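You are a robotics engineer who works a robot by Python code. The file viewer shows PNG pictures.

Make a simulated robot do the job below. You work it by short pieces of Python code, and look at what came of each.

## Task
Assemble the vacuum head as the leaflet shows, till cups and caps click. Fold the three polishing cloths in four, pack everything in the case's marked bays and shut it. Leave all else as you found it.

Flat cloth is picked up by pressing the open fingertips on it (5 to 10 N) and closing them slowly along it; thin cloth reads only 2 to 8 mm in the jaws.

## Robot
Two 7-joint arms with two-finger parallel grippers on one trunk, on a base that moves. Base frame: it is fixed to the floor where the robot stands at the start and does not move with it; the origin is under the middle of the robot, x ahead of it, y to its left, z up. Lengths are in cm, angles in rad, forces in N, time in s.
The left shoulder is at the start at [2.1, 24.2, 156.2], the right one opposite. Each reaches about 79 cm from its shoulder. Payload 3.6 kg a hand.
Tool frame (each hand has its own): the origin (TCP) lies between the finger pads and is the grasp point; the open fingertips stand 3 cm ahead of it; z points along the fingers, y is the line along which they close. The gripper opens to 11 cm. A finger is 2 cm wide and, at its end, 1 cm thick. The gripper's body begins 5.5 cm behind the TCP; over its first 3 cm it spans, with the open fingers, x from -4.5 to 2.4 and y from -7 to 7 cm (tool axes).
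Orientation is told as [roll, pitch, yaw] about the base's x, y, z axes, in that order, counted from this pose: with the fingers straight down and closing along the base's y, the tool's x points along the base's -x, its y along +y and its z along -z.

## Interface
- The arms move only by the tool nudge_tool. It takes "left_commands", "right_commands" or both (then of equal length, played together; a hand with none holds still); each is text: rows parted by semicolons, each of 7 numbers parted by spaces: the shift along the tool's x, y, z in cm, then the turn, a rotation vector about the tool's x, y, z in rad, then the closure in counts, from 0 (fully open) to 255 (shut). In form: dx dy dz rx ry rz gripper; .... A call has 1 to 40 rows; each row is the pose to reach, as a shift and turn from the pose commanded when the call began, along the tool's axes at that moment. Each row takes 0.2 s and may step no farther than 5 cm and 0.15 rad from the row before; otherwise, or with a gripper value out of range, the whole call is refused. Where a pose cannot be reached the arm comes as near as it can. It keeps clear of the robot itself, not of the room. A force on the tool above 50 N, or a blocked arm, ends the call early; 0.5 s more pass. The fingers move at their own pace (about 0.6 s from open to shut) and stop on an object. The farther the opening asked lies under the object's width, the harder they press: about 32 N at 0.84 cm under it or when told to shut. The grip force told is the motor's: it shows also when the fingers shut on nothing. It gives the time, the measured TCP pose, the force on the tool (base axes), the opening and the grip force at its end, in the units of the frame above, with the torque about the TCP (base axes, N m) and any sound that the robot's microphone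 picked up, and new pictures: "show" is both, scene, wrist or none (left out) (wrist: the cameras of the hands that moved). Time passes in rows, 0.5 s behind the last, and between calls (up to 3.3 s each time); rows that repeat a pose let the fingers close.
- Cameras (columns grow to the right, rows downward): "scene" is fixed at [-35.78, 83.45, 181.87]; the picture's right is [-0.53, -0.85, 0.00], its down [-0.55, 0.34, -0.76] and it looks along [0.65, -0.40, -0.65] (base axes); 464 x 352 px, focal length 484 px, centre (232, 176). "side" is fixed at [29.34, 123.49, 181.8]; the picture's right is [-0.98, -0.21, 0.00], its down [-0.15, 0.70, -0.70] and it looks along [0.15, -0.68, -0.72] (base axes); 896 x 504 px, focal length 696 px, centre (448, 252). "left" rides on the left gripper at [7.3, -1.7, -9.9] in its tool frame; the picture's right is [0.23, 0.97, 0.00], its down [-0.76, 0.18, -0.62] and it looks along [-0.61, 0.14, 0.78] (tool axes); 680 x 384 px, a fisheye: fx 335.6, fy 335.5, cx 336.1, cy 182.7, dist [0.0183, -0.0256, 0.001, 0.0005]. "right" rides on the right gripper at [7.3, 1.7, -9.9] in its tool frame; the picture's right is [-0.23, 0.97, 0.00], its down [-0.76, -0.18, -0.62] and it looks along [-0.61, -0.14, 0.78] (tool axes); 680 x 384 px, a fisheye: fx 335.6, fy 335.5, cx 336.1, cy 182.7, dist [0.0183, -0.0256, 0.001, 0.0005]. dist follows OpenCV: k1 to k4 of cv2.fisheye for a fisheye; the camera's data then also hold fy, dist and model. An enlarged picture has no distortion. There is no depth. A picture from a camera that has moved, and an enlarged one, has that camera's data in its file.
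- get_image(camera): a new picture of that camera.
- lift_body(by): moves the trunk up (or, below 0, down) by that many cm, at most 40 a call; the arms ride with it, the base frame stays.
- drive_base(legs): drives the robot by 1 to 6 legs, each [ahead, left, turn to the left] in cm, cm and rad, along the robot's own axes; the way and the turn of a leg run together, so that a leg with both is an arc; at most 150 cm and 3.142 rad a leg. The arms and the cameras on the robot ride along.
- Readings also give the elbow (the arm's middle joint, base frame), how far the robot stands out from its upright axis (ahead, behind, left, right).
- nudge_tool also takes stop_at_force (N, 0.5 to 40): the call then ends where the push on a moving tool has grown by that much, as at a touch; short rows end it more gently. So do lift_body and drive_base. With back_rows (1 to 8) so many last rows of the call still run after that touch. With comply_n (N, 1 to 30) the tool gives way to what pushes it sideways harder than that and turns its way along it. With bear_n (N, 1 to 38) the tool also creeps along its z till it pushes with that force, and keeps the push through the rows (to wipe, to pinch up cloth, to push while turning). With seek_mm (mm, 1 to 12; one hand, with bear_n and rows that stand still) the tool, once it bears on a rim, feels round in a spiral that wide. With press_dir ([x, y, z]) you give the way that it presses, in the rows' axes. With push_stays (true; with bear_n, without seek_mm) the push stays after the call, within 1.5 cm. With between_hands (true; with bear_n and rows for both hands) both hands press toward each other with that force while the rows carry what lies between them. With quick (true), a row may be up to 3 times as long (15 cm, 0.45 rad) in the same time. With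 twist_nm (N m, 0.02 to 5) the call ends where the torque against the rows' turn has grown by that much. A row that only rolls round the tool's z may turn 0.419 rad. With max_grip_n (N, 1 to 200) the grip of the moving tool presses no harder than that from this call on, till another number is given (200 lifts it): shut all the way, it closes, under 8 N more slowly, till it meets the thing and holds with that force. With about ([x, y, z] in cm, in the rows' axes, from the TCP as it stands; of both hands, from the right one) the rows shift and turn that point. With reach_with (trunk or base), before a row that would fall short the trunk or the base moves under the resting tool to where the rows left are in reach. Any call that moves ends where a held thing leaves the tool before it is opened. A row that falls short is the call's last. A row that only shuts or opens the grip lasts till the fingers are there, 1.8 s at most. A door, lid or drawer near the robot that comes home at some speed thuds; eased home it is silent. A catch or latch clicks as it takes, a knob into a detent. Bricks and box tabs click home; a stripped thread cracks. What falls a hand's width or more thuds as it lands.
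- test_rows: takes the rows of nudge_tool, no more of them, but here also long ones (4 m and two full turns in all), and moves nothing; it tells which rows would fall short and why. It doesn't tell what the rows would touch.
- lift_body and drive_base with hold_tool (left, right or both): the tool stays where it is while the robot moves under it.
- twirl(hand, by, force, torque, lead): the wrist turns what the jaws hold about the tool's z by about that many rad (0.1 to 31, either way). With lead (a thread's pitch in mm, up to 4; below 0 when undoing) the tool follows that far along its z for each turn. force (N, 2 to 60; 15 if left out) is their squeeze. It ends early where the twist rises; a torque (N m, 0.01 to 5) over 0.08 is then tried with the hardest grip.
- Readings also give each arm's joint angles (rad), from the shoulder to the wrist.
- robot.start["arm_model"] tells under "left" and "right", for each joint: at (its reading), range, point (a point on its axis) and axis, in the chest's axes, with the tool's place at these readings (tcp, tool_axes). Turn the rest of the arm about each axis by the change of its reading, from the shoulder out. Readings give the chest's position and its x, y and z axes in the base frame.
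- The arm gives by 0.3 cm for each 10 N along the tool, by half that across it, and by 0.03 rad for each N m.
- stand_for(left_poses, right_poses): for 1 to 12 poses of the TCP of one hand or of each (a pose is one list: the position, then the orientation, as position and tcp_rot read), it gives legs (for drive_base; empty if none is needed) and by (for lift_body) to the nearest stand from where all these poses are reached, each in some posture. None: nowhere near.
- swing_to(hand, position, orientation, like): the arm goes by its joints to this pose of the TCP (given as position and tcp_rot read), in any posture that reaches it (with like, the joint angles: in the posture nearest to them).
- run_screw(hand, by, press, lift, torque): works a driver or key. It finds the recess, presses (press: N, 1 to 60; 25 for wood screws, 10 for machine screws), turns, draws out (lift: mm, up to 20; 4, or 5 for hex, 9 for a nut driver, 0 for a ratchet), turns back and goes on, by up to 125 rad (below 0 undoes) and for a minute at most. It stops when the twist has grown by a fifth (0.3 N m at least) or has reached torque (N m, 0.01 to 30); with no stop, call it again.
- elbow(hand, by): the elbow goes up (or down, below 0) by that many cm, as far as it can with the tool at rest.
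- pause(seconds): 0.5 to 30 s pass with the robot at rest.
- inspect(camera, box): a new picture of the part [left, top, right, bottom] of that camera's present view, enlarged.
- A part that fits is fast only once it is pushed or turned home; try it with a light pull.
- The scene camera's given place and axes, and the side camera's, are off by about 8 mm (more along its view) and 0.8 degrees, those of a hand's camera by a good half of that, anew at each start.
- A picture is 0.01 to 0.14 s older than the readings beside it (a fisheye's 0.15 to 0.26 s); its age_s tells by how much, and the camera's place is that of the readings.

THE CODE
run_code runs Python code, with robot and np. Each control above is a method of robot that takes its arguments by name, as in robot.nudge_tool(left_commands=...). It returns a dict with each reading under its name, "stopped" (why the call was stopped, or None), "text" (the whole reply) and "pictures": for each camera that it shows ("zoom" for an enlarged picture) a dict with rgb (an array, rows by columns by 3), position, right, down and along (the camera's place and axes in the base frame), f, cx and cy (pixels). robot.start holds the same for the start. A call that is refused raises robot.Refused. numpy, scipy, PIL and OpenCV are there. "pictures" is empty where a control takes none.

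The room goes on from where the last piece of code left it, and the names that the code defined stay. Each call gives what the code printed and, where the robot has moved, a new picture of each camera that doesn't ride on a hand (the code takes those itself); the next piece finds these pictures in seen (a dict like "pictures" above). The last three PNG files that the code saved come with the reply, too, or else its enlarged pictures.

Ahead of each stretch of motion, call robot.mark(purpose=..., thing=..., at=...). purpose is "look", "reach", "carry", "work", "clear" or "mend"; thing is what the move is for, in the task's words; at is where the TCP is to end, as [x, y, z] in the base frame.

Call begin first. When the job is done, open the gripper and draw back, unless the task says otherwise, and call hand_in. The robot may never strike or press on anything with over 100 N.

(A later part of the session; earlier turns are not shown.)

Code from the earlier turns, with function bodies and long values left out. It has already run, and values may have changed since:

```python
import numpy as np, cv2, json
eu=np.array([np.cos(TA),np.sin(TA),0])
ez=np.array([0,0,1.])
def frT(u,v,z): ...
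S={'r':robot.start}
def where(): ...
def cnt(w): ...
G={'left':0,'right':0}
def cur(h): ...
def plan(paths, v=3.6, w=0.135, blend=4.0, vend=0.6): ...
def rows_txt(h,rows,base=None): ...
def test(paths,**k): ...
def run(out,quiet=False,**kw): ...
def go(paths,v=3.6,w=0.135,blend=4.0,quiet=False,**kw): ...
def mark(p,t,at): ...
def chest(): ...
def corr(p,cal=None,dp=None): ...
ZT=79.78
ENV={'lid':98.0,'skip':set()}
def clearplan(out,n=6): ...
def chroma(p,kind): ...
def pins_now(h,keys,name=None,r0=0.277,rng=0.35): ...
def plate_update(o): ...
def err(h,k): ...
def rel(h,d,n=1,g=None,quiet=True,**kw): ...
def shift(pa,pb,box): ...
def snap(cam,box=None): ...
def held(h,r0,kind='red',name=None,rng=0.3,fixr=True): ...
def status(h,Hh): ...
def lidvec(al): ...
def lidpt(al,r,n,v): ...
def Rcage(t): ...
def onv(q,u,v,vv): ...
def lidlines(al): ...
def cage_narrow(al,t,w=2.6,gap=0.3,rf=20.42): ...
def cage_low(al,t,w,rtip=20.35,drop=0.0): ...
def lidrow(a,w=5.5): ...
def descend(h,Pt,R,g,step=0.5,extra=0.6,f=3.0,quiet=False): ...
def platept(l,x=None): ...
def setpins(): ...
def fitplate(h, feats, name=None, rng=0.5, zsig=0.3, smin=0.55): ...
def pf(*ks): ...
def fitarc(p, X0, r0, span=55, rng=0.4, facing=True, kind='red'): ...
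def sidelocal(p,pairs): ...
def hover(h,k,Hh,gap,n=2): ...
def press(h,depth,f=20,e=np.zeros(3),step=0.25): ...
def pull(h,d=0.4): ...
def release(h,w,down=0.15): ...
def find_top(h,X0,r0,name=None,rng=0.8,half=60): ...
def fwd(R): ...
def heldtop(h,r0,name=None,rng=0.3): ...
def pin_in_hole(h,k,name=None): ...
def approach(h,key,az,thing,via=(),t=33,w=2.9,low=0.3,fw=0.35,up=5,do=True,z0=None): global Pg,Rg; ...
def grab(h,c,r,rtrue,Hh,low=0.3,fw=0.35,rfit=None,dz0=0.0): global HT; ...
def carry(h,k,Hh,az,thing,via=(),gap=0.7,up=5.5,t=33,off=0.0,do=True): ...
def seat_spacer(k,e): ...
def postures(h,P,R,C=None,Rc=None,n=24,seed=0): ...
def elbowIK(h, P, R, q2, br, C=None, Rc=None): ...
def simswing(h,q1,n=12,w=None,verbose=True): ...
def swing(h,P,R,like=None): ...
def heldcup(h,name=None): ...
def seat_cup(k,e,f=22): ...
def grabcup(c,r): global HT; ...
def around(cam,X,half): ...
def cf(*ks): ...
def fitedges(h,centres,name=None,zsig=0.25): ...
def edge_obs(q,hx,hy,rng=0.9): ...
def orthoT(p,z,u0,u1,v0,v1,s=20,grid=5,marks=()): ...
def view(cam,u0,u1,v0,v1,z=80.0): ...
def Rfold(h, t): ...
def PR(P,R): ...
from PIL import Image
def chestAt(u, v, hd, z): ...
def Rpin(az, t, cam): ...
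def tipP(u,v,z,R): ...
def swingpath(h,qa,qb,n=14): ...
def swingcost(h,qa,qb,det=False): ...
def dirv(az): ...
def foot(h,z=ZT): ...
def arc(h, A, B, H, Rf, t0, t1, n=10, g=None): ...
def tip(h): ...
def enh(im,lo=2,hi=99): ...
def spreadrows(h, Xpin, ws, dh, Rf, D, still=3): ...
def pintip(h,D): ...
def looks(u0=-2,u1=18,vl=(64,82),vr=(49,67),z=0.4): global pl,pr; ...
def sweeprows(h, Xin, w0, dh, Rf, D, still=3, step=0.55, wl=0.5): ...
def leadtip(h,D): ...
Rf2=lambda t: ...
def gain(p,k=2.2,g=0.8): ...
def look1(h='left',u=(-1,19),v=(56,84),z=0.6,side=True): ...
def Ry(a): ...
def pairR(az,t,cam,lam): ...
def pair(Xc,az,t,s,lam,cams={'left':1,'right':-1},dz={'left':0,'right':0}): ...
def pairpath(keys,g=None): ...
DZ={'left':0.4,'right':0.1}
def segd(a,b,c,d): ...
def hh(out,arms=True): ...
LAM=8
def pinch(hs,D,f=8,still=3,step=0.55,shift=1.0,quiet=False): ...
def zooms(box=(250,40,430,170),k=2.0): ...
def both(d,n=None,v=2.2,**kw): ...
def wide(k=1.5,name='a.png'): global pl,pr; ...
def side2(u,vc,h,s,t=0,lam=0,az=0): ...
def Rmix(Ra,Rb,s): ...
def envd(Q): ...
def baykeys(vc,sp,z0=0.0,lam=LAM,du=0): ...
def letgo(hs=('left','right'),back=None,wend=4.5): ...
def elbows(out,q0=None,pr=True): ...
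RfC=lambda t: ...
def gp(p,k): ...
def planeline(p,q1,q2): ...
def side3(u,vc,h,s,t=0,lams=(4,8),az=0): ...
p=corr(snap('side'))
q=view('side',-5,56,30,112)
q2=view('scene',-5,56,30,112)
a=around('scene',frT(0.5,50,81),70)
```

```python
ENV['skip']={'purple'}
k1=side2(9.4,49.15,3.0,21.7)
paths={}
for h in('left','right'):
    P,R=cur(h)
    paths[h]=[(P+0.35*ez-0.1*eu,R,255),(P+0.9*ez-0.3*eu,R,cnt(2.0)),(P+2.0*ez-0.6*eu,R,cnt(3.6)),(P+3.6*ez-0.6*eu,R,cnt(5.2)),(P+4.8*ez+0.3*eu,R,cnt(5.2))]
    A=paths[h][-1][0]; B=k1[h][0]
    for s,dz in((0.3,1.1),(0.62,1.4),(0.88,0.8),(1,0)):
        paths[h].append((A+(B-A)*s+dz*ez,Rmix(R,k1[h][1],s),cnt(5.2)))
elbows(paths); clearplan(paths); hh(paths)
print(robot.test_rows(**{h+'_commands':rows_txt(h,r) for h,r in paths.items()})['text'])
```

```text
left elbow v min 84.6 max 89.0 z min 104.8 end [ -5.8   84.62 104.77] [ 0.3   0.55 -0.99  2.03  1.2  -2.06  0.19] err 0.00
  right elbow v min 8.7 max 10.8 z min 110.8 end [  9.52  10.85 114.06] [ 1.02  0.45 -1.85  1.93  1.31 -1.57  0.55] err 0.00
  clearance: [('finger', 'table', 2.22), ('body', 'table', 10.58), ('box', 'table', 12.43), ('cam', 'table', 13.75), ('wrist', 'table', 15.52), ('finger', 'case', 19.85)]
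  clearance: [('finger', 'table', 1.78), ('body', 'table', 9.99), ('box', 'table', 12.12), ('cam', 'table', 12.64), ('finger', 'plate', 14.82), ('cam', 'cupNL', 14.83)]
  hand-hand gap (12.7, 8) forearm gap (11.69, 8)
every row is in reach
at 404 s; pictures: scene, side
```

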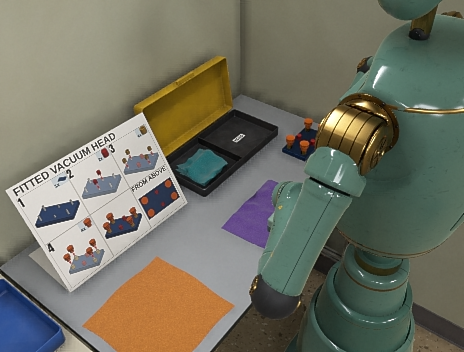

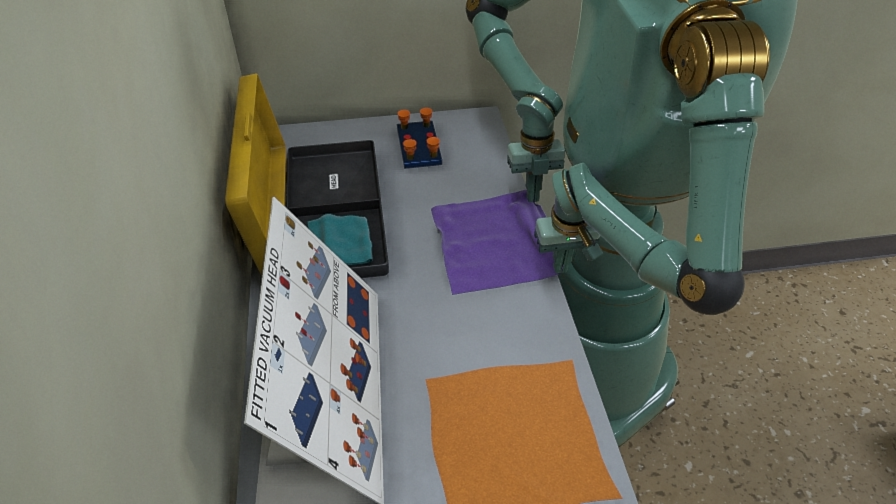

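```python
am=robot.start['arm_model']
print([np.round(j['range'],2).tolist() for j in (am['left']['joints'] if 'joints' in am['left'] else [])], am['left'].keys() if isinstance(am['left'],dict) else type(am['left']))
keys=[side2(9.4,49.15,3.0,21.7),side2(9.4,49.15,0,21.7),side2(9.4,49.15,14.5,21.7),side2(25,49.15,14.5,21.7,-15),side2(24,49.15,11.5,21.7,-30),side2(19.5,49.15,7.7,21.7,-35),side2(12.5,49.15,1.4,21.7,-30)]
out=plan(pairpath(keys),v=2.2,blend=1.2)
elbows(out); clearplan(out); hh(out)
test(pairpath(keys),v=2.2,blend=1.2)
```

```text
[] dict_keys(['at', 'range', 'point', 'axis', 'slides', 'tcp', 'tool_axes'])
  left elbow v min 81.8 max 88.1 z min 104.5 end [-10.66  85.98 104.46] [ 0.14  0.61 -1.12  2.06  0.31 -1.6   0.14] err 0.00
  right elbow v min 9.3 max 11.8 z min 110.6 end [  7.02  11.8  110.59] [ 0.89  0.42 -1.99  1.96  0.67 -1.76  0.91] err 0.00
  clearance: [('finger', 'table', 1.3), ('body', 'table', 6.41), ('box', 'table', 9.46), ('cam', 'table', 10.72), ('wrist', 'table', 11.85), ('finger', 'case', 12.68)]
  clearance: [('finger', 'table', 1.0), ('body', 'table', 6.11), ('box', 'table', 9.16), ('cam', 'table', 10.42), ('wrist', 'table', 11.55), ('finger', 'case', 12.06)]
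  hand-hand gap (12.7, 4) forearm gap (11.69, 4)
29 rows: every row is in reach
at 404 s; pictures: scene, side
```

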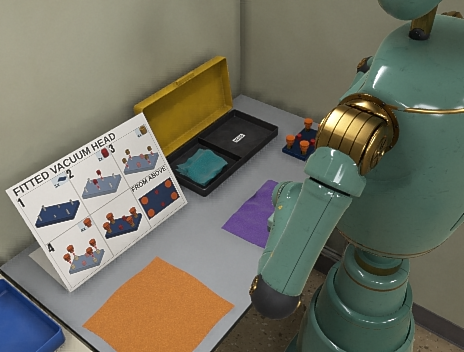

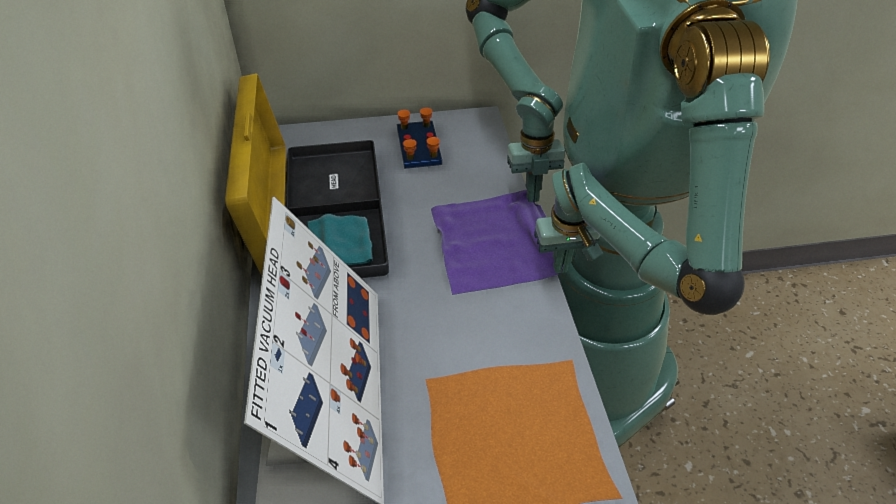

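```python
mark('reach','purple polishing cloth',k1['left'][0])
r=run(paths)
wide(1.3)
q=view('side',-5,30,30,68); orthoT(q,ZT,-6,28,30,68,s=22,marks=foot('left')+foot('right')).save('b.png')
```

```text
t 406.3 stopped: None
  left T [ 9.44 59.97 86.21] rot [ 0.   0.  -1.2] F [0.3, 0.3, 0.0] w 5.2 gf 0.1 elbow [ -5.75  84.58 104.7 ] q [ 0.3   0.55 -0.99  2.03  1.2  -2.07  0.2 ]
  right T [ 9.48 38.32 85.84] rot [ 0.   -0.    1.95] F [0.1, 0.6, -0.1] w 5.2 gf 0.1 elbow [ 10.63  11.3  115.29] q [ 1.09  0.44 -1.92  1.93  1.31 -1.5   0.56]
  >> left joints allow a turn about the tool's z of: [3.316, -3.142]
  >> right joints allow a turn about the tool's z of: [2.618, -3.84]
at 406 s; pictures: scene, side, a.png, b.png
```

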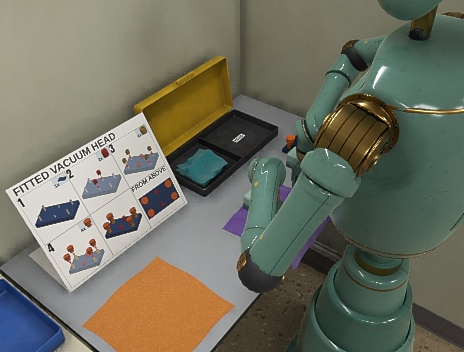

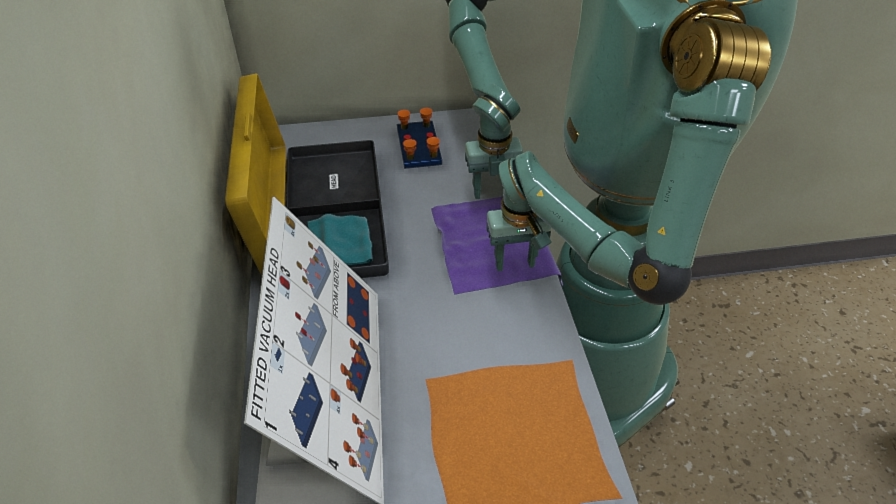

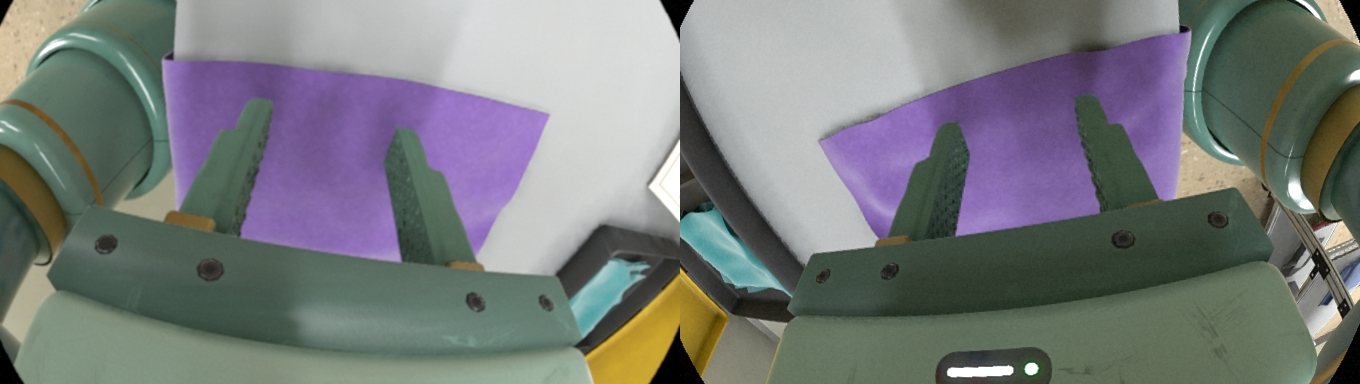

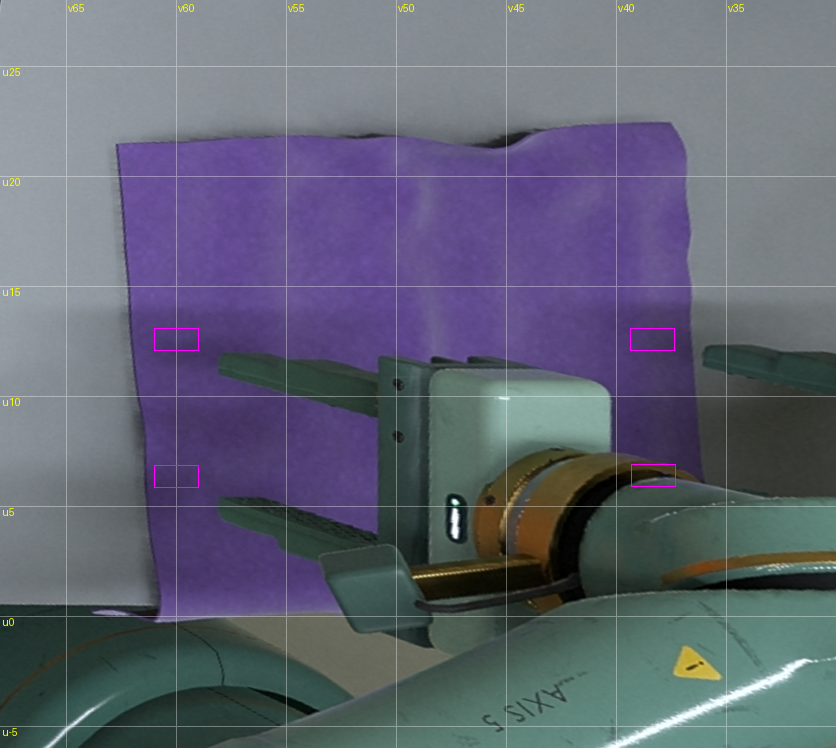

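```python
k2=side2(8.98,48.9,0.75,21.3,az=2.3)
mark('reach','purple polishing cloth',k2['left'][0])
go(pairpath([k2]),v=1.6,quiet=True)
mark('work','purple polishing cloth',k2['left'][0]-0.7*ez)
r=pinch(('left','right'),{'left':eu,'right':eu},f=9,shift=0)
zooms((250,60,430,200),2.0)
wide(1.3)
```

```text
t 421.3 stopped: None
  left T [ 8.51 59.47 83.25] rot [ 0.    0.01 -1.16] F [-1.5, 1.3, 9.5] w 0.31 gf 4.2 elbow [ -6.79  83.8  104.02] q [ 0.27  0.53 -1.02  1.96  1.09 -1.96  0.16]
  right T [ 9.33 38.33 83.09] rot [0.   0.   1.98] F [0.2, -0.8, 9.0] w 0.88 gf 30.9 elbow [  9.9   11.91 113.91] q [ 1.03  0.41 -1.93  1.84  1.25 -1.45  0.48]
  >> left joints allow a turn about the tool's z of: [3.491, -2.967]
  >> right joints allow a turn about the tool's z of: [3.316, -3.665]
at 421 s; pictures: scene, side, b.png, a.png
```

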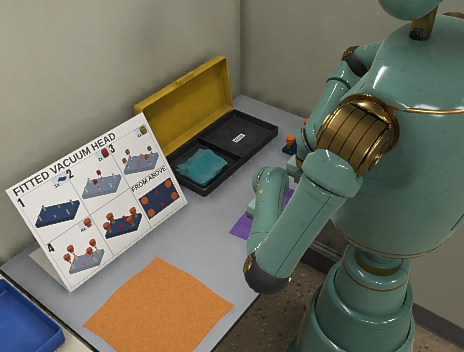

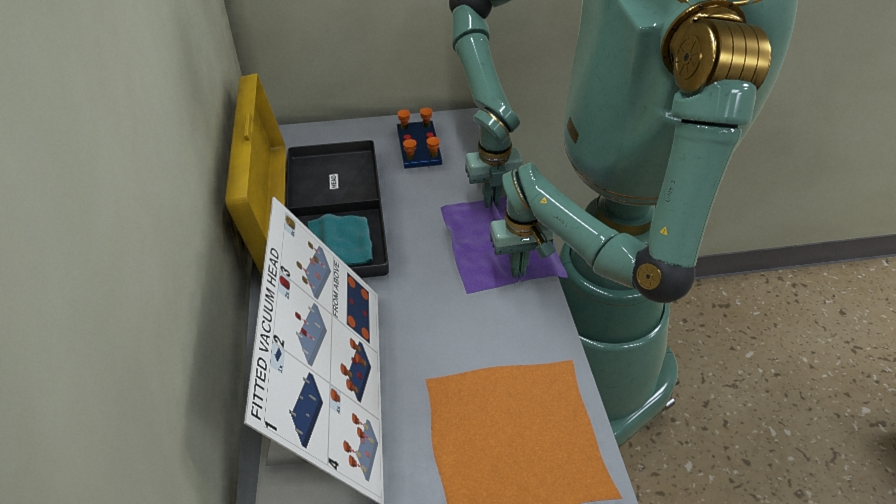

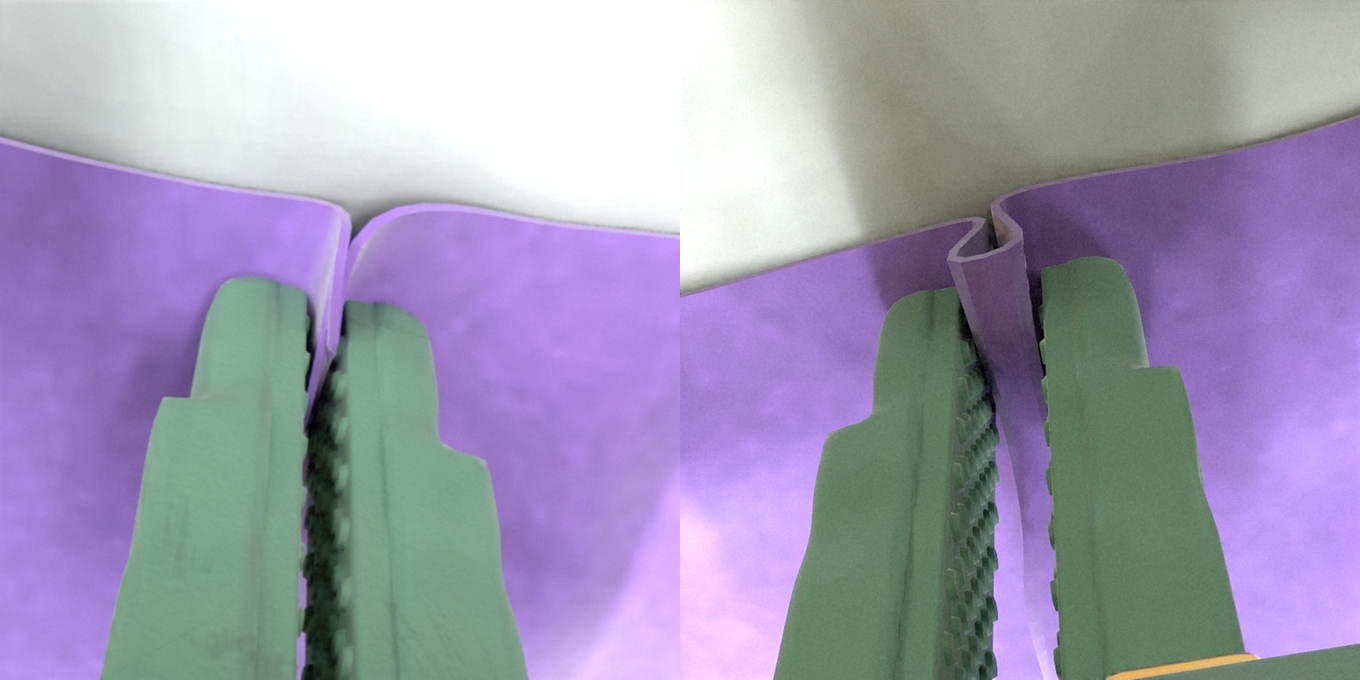

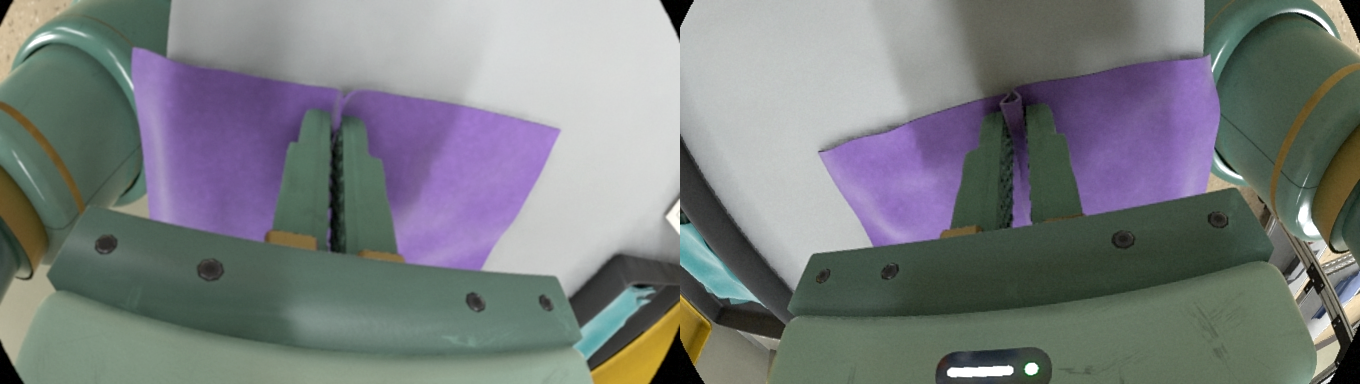

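```python
print(np.round(am['left']['range'],2).tolist(), LAM)
def fold2keys(uc,vc,sp=9.0,z0=1.5):
    ks=[pair(frT(uc,vc,ZT+6),45,-10,15,4,dz=DZ),pair(frT(uc,vc,ZT+4),90,0,sp,LAM,dz=DZ),pair(frT(uc,vc,ZT+0),90,0,sp,LAM,dz=DZ),pair(frT(uc,vc,ZT+14.5),90,0,sp,LAM,dz=DZ),
        pair(frT((uc+24)/2,(vc+45.9)/2,ZT+17),45,-15,sp,LAM,dz=DZ),pair(frT(24,45.9,ZT+18),0,-30,sp,LAM,dz=DZ)]
    return ks+baykeys(45.9,sp,z0)
for uc in (17,20):
    ks=[side2(9,48.9,14,21.3),side2(uc-4.3,48.9,1.4,21.3,-30),side2(uc-6,48.9,8,21.3,-25)]+fold2keys(uc,48.9)
    out=plan(pairpath(ks,cnt(5.2)),v=3.6,blend=1.5); print(uc,len(out['left']))
    elbows(out); hh(out); clearplan(out,4)
    test(pairpath(ks,cnt(5.2)),v=3.6,blend=1.5)
```

```text
[[-1.15, 2.97], [-0.4, 2.57], [-2.57, 2.57], [0.03, 2.51], [-2.86, 2.86], [-2.86, 2.86], [-3.0, 3.0]] 8
17 52
  left elbow v min 56.8 max 85.7 z min 100.0 end [  6.92  72.52 108.27] [ 0.75  0.15 -1.05  1.13  0.67 -1.16 -0.38] err 0.54
  right elbow v min 10.3 max 26.5 z min 112.7 end [ 14.41  18.91 118.83] [ 1.25  0.18 -2.01  1.13  0.98 -0.79  0.13] err 0.00
  hand-hand gap (2.18, 29) forearm gap (3.95, 22)
  clearance: [('finger', 'case', 0.75), ('finger', 'table', 0.83), ('finger', 'lid', 2.81), ('body', 'case', 5.6)]
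  clearance: [('finger', 'table', 0.53), ('finger', 'case', 0.56), ('finger', 'lid', 2.76), ('body', 'case', 5.34)]
52 rows: every row is in reach
20 52
  left elbow v min 56.9 max 85.2 z min 100.1 end [  7.01  72.58 108.36] [ 0.76  0.15 -1.06  1.13  0.67 -1.16 -0.37] err 0.51
  right elbow v min 10.3 max 28.2 z min 113.3 end [ 14.21  18.71 118.43] [ 1.24  0.19 -1.98  1.13  0.97 -0.81  0.11] err 0.00
  hand-hand gap (2.18, 29) forearm gap (3.0, 22)
  clearance: [('finger', 'case', 0.75), ('finger', 'table', 0.82), ('finger', 'lid', 2.8), ('body', 'case', 5.6)]
  clearance: [('finger', 'table', 0.52), ('finger', 'case', 0.56), ('finger', 'lid', 2.76), ('body', 'case', 5.34)]
52 rows: every row is in reach
at 421 s; pictures: scene, side
```

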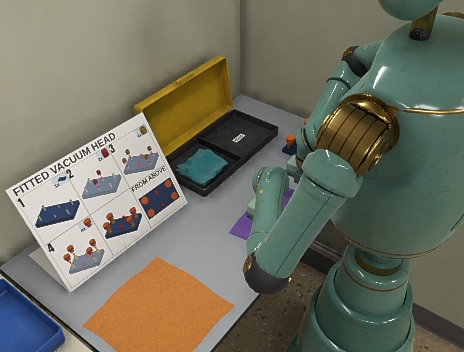

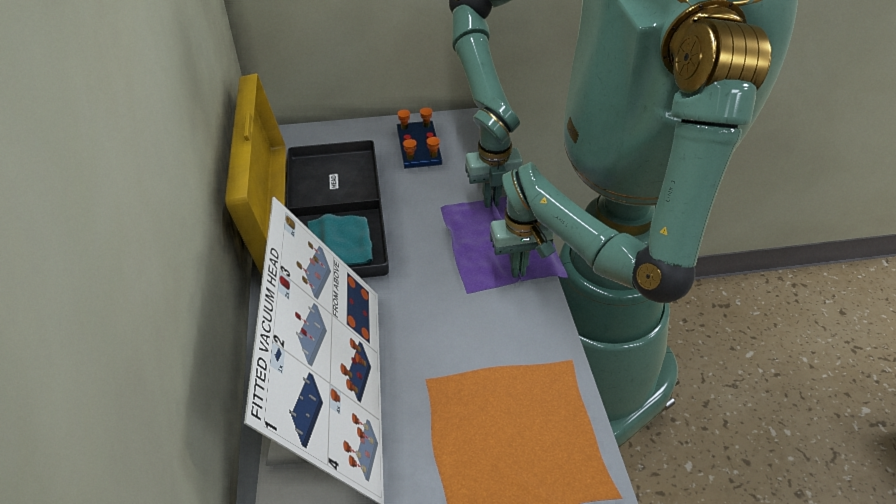

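```python
ks=[side2(9.0,48.9,5,21.1,az=2),side2(10.5,48.9,11.5,21.0,-5,az=1),side2(16,48.9,14.5,21.0,-14),side2(23.5,48.9,14.0,21.0,-22)]
mark('work','purple polishing cloth',ks[-1]['left'][0])
r=go(pairpath(ks),v=2.2,blend=3)
wide(1.5)
a=around('side',frT(23,49,87),95); Image.fromarray(a['rgb']).save('b.png')
a=around('scene',frT(23,49,87),70); Image.fromarray(a['rgb']).save('c.png')
```

```text
t 424.4 stopped: None
  left T [22.52 59.57 96.66] rot [ 0.38 -0.01 -1.2 ] F [0.0, 0.0, -0.6] w 0.31 gf 3.7 elbow [  0.83  83.63 107.2 ] q [ 0.55  0.51 -0.92  2.07  1.12 -2.11  0.17]
  right T [22.36 38.3  96.34] rot [-0.38 -0.    1.94] F [0.1, 0.4, -0.1] w 0.85 gf 30.4 elbow [ 13.5   10.41 121.8 ] q [ 1.32  0.47 -1.83  1.99  1.25 -1.63  0.61]
  >> left joints allow a turn about the tool's z of: [3.491, -2.618]
  >> right joints allow a turn about the tool's z of: [3.316, -3.84]
at 425 s; pictures: scene, side, a.png, b.png, c.png
```

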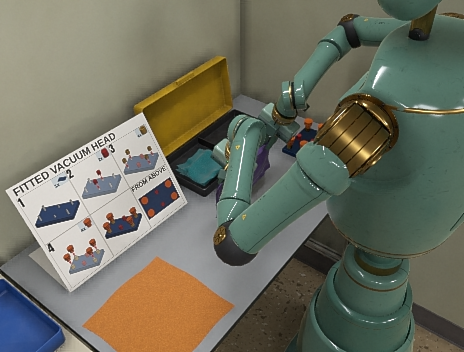

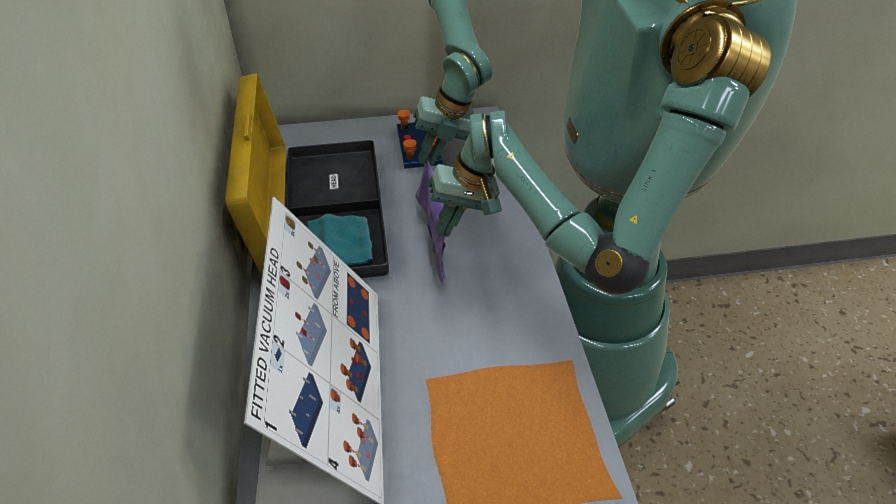

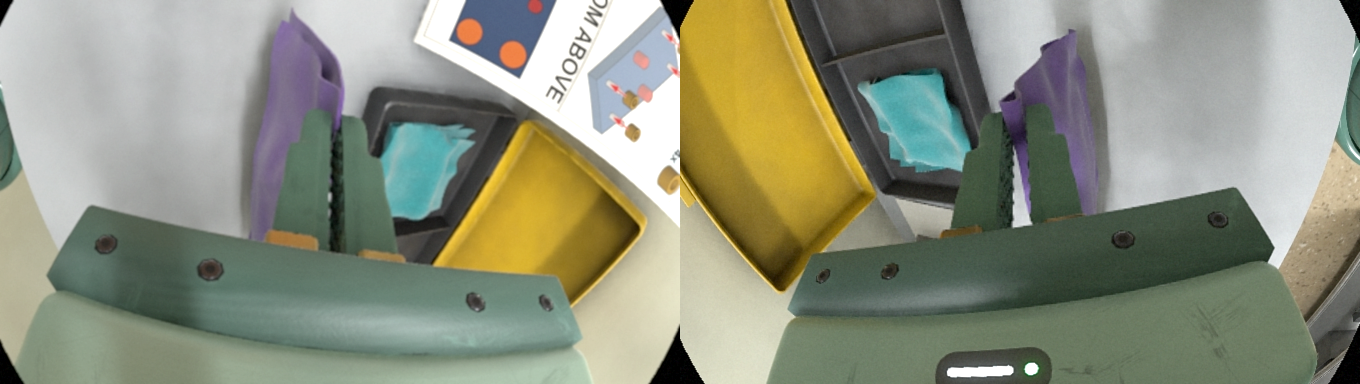

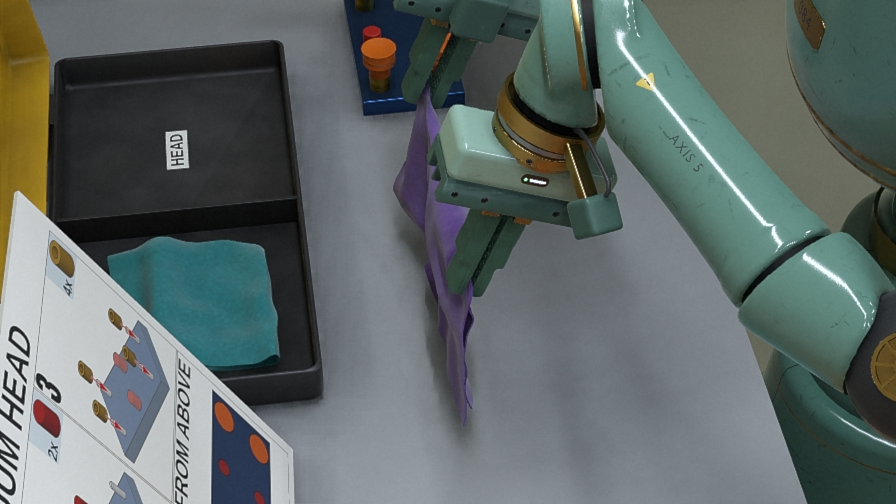

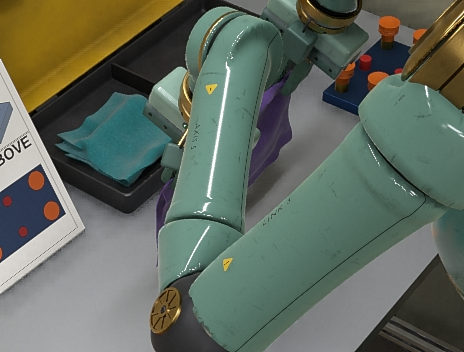

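```python
ks=[side2(22.0,48.9,11.0,21.0,-30),side2(18.0,48.9,8.0,21.0,-35),side2(11.7,48.9,1.3,21.0,-30)]
mark('work','purple polishing cloth',ks[-1]['left'][0])
r=go(pairpath(ks),v=2.0,blend=1.2)
wide(1.3)
q=view('side',5,30,30,68); orthoT(q,ZT,4,30,30,68,s=22,marks=foot('left')+foot('right')).save('b.png')
zooms((250,40,470,200),1.6)
Image.open('b.png').save('c.png'); orthoT(q,ZT,4,30,30,68,s=22).save('b.png')
```

```text
t 427.5 stopped: None
  left T [10.06 59.45 84.09] rot [ 0.52  0.   -1.2 ] F [0.0, 0.1, -0.3] w 0.31 gf 3.8 elbow [ -9.26  86.37 104.9 ] q [ 0.2   0.63 -1.23  2.07  0.33 -1.64  0.24]
  right T [10.25 38.38 83.75] rot [-0.53  0.    1.94] F [0.2, 0.3, 0.1] w 0.85 gf 30.5 elbow [  8.1   12.72 111.21] q [ 0.94  0.38 -2.07  1.96  0.68 -1.78  1.  ]
  >> left joints allow a turn about the tool's z of: [4.363, -2.967]
  >> right joints allow a turn about the tool's z of: [3.665, -4.363]
at 427 s; pictures: scene, side, a.png, c.png, b.png
```

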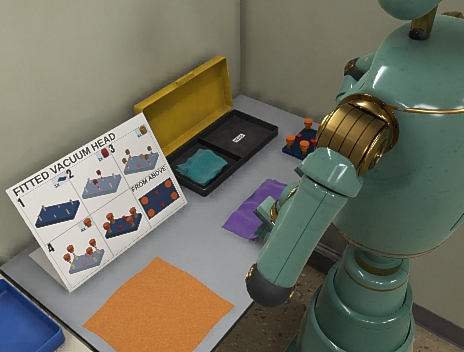

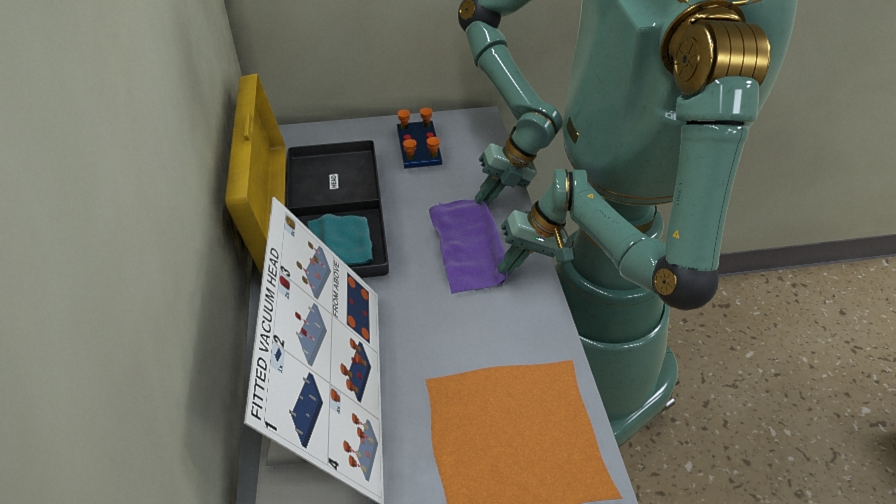

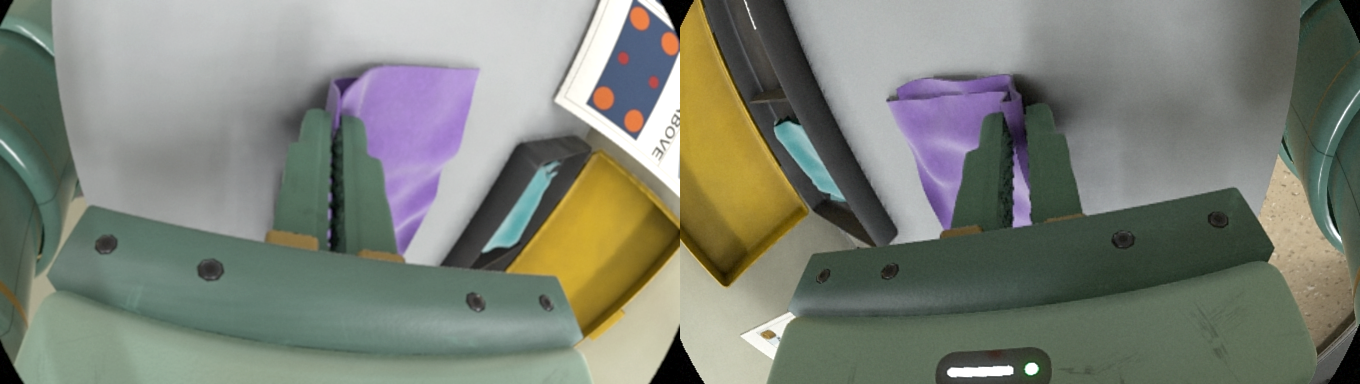

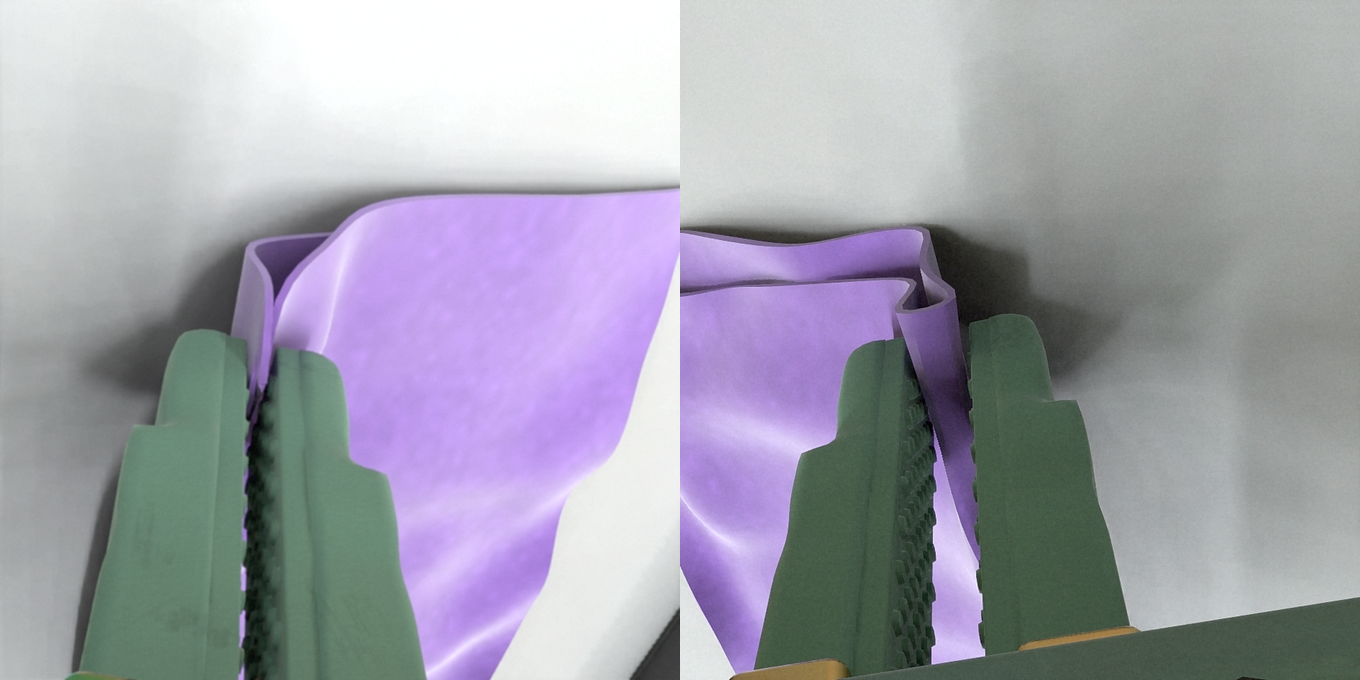

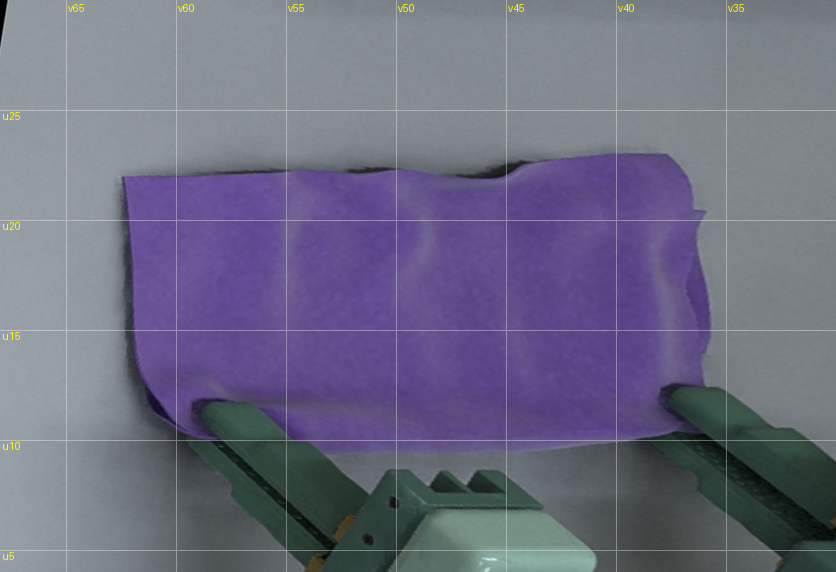

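```python
ks=[side2(9.9,48.9,1.0,21.0,-36)]
mark('work','purple polishing cloth',ks[-1]['left'][0])
r=go(pairpath(ks),v=1.0,blend=1.2)
wide(1.3)
q=view('side',5,30,30,68); 
zooms((250,40,470,200),1.6)
Image.open('b.png').save('c.png'); orthoT(q,ZT,4,30,30,68,s=22).save('b.png')
```

```text
t 428.8 stopped: None
  left T [ 8.21 59.42 83.55] rot [ 0.63 -0.   -1.2 ] F [0.3, 0.2, -0.2] w 0.31 gf 4.1 elbow [-11.08  86.64 104.7 ] q [ 0.14  0.64 -1.29  2.06  0.09 -1.59  0.32]
  right T [ 8.14 38.39 83.3 ] rot [-0.62 -0.01  1.94] F [0.3, 0.4, -0.1] w 0.85 gf 30.5 elbow [  6.63  13.19 109.5 ] q [ 0.87  0.36 -2.12  1.97  0.58 -1.9   1.12]
  >> left joints allow a turn about the tool's z of: [4.538, -3.316]
  >> right joints allow a turn about the tool's z of: [3.665, -4.538]
at 429 s; pictures: scene, side, a.png, c.png, b.png
```

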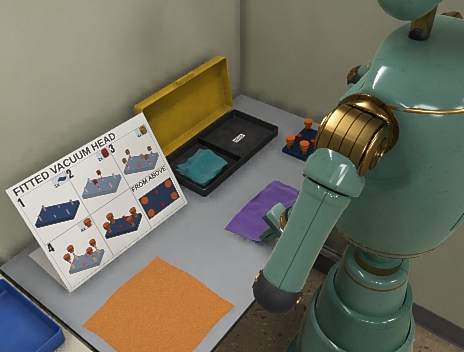

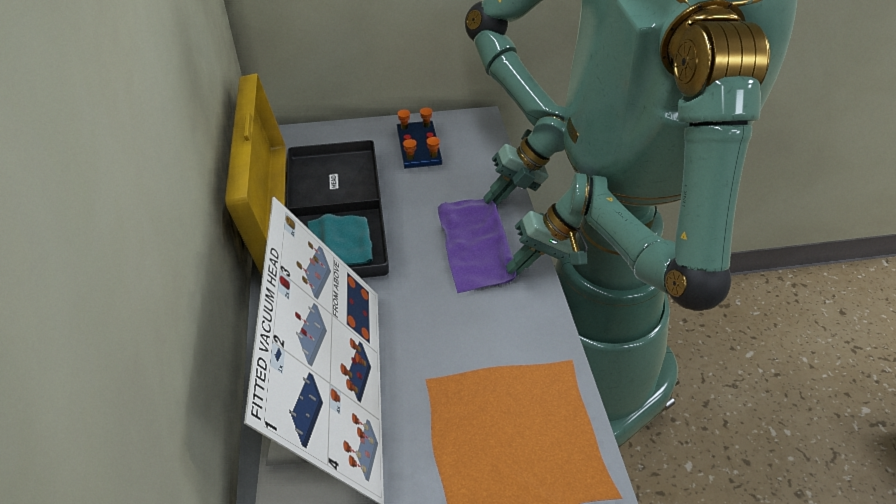

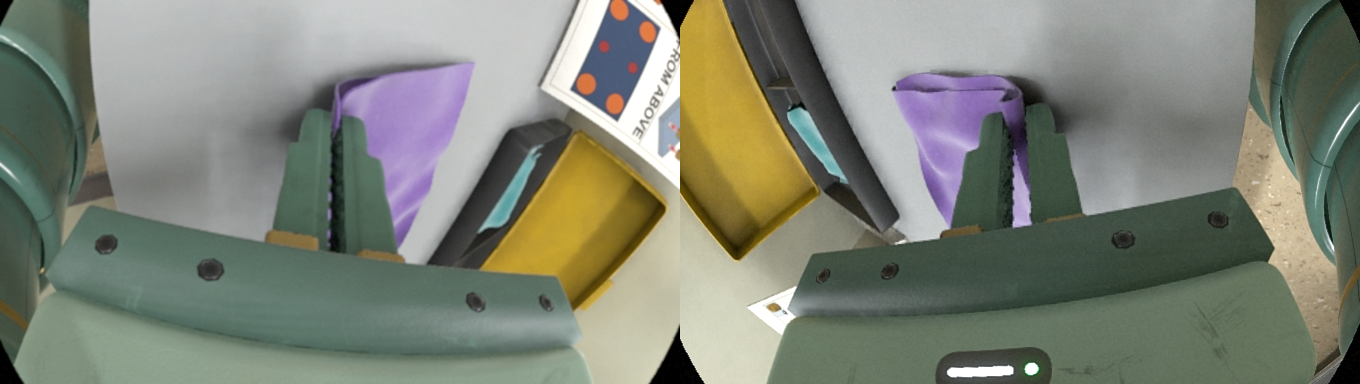

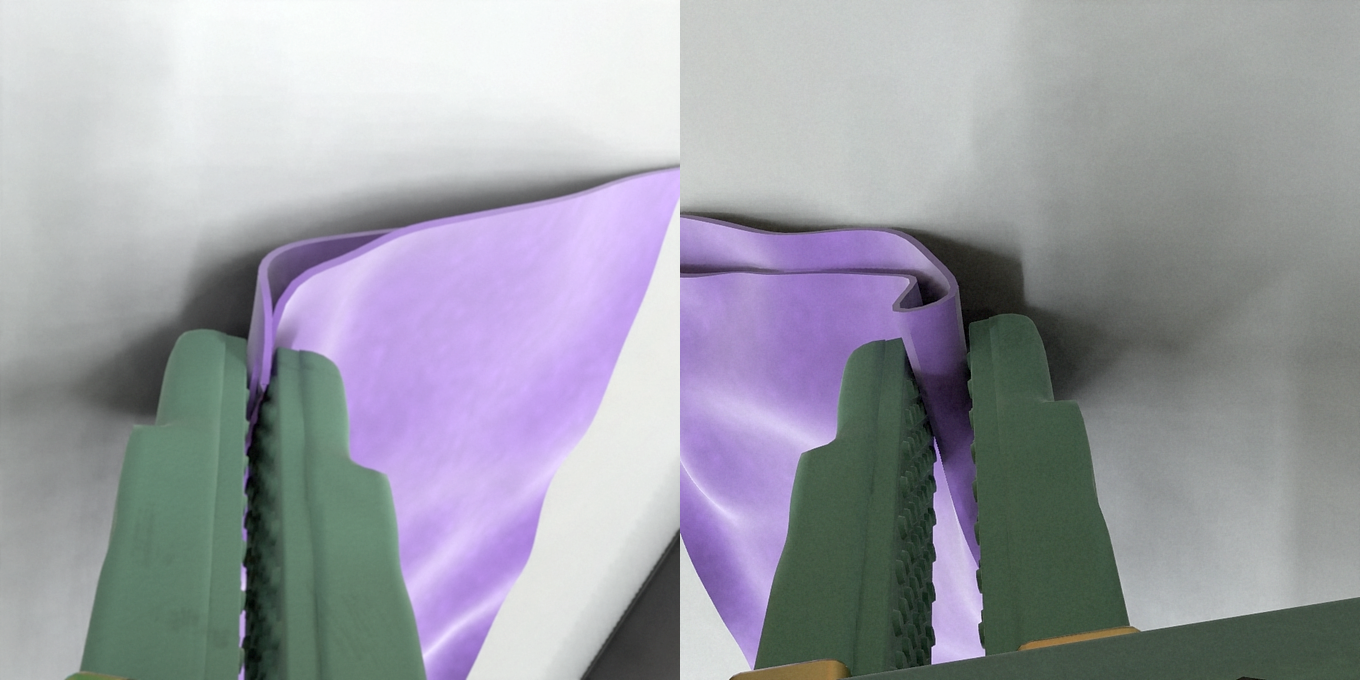

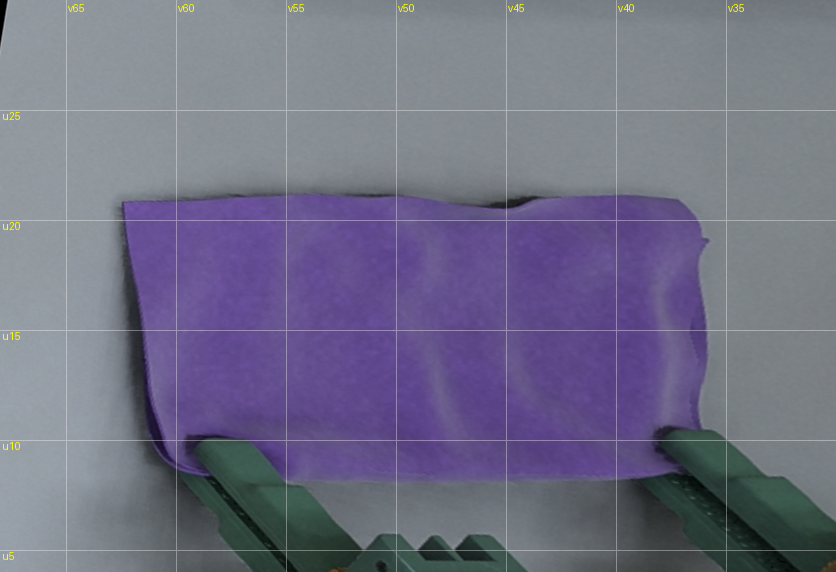

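```python
def chain(first,keys,g,v=3.2,blend=3):
    # rows 'first' followed by a planned path through keys
    sv=dict(S['r']); Gs=dict(G); cur0=cur
    last={h:first[h][-1] for h in first}
    globals()['cur']=lambda h:(last[h][0],last[h][1])
    for h in first: G[h]=last[h][2]
    try: o=plan(keys,v=v,blend=blend)
    finally:
        globals()['cur']=cur0; G.update(Gs)
    return {h:first[h]+o[h] for h in first}
lg={h:r[:4] for h,r in letgo(wend=4.6).items()}
ks=[pair(frT(9.5,48.9,ZT+7.5),15,-22,20,2,dz=DZ),pair(frT(13,48.9,ZT+7.0),55,-9,15,5,dz=DZ),pair(frT(14.1,48.9,ZT+4.0),90,0,8.3,LAM,dz=DZ)]
out=chain(lg,pairpath(ks,cnt(5.2)),None)
print(len(out['left'])); elbows(out); hh(out); clearplan(out,3)
print(robot.test_rows(**{h+'_commands':rows_txt(h,r) for h,r in out.items()})['text'])
```

```text
19
  left elbow v min 63.0 max 87.4 z min 100.3 end [-17.94  62.95 101.09] [-0.15 -0.19 -0.59  1.92  0.39 -2.12  1.2 ] err 0.00
  right elbow v min 10.6 max 25.2 z min 109.0 end [ 15.42  25.21 121.22] [ 1.34 -0.02 -2.09  1.3   1.9  -1.22 -1.44] err 0.00
  hand-hand gap (2.19, 18) forearm gap (4.09, 18)
  clearance: [('finger', 'table', 1.07), ('body', 'table', 5.3), ('box', 'table', 8.59)]
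  clearance: [('finger', 'table', 0.82), ('body', 'table', 5.1), ('box', 'table', 8.39)]
right hand would fall short: row 4, 5 (row 4: the arm would meet the robot's body; short by 2.1 cm and 0.0 rad; another posture of the arm reaches the last pose; with reach_with the robot looks for a place from which the rows are in reach)
at 429 s; pictures: scene, side
```

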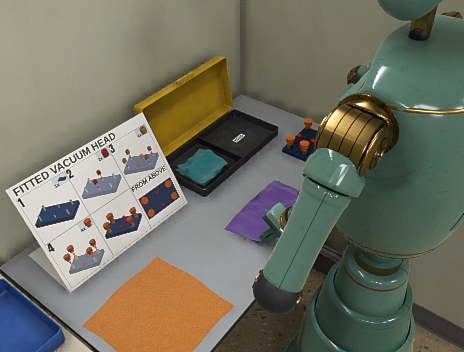

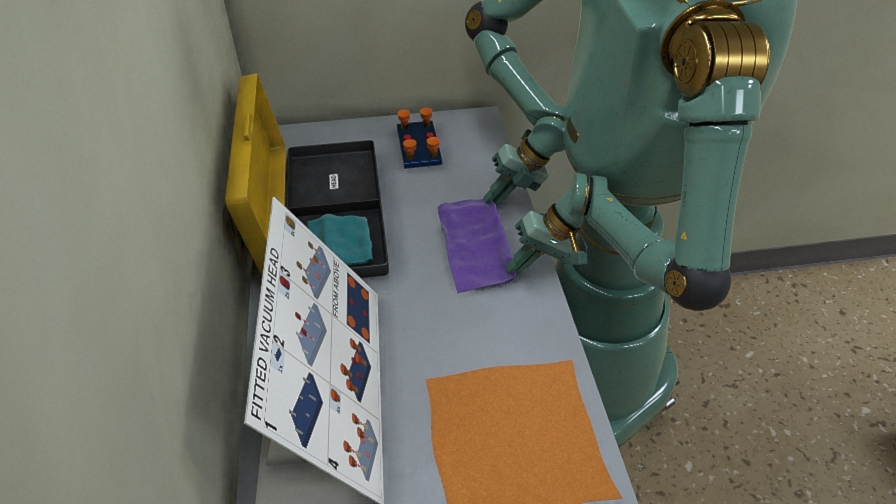

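```python
def letgo2(u,vc,h,s,t0,dts=(0,1,4,10),lam=0):
    o={'left':[],'right':[]}
    for (b,up,g),dt in zip(((0.1,0.35,255),(0.4,0.9,cnt(2.0)),(1.1,2.0,cnt(3.6)),(1.9,4.2,cnt(4.6))),dts):
        k=side2(u-b,vc,h+up,s,t0+dt,lam)
        for hd in o: o[hd].append((*k[hd],g))
    return o
lg=letgo2(9.9,48.9,1.0,21.0,-36)
ks=[pair(frT(9.5,48.9,ZT+7.5),15,-17,20,2,dz=DZ),pair(frT(13,48.9,ZT+7.0),55,-7,15,5,dz=DZ),pair(frT(14.1,48.9,ZT+4.0),90,0,8.3,LAM,dz=DZ)]
out=chain(lg,pairpath(ks,cnt(5.2)),None)
print(len(out['left'])); elbows(out); hh(out); clearplan(out,3)
t=robot.test_rows(**{h+'_commands':rows_txt(h,r) for h,r in out.items()})['text']; print(t)
if t.startswith('every'):
    mark('reach','purple polishing cloth',out['left'][-1][0])
    r=run(out)
    wide(1.3)
    q=view('side',3,30,30,68); orthoT(q,ZT,2,28,30,68,s=22,marks=foot('left')+foot('right')).save('b.png')
```

```text
18
  left elbow v min 64.7 max 86.9 z min 100.1 end [-16.73  64.73 100.59] [-0.1  -0.12 -0.64  1.92  0.47 -2.16  1.31] err 0.00
  right elbow v min 10.2 max 24.2 z min 109.4 end [ 14.76  24.18 119.22] [ 1.27  0.02 -1.97  1.3   1.83 -1.34 -1.41] err 0.00
  hand-hand gap (2.19, 17) forearm gap (4.01, 17)
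  clearance: [('finger', 'table', 1.16), ('body', 'table', 5.39), ('box', 'table', 8.66)]
  clearance: [('finger', 'table', 0.86), ('body', 'table', 5.09), ('box', 'table', 8.36)]
right hand would fall short: row 4 (row 4: the arm would meet the robot's body; short by 1.8 cm and 0.087 rad; another posture of the arm reaches the last pose; with reach_with the robot looks for a place from which the rows are in reach)
at 429 s; pictures: scene, side
```

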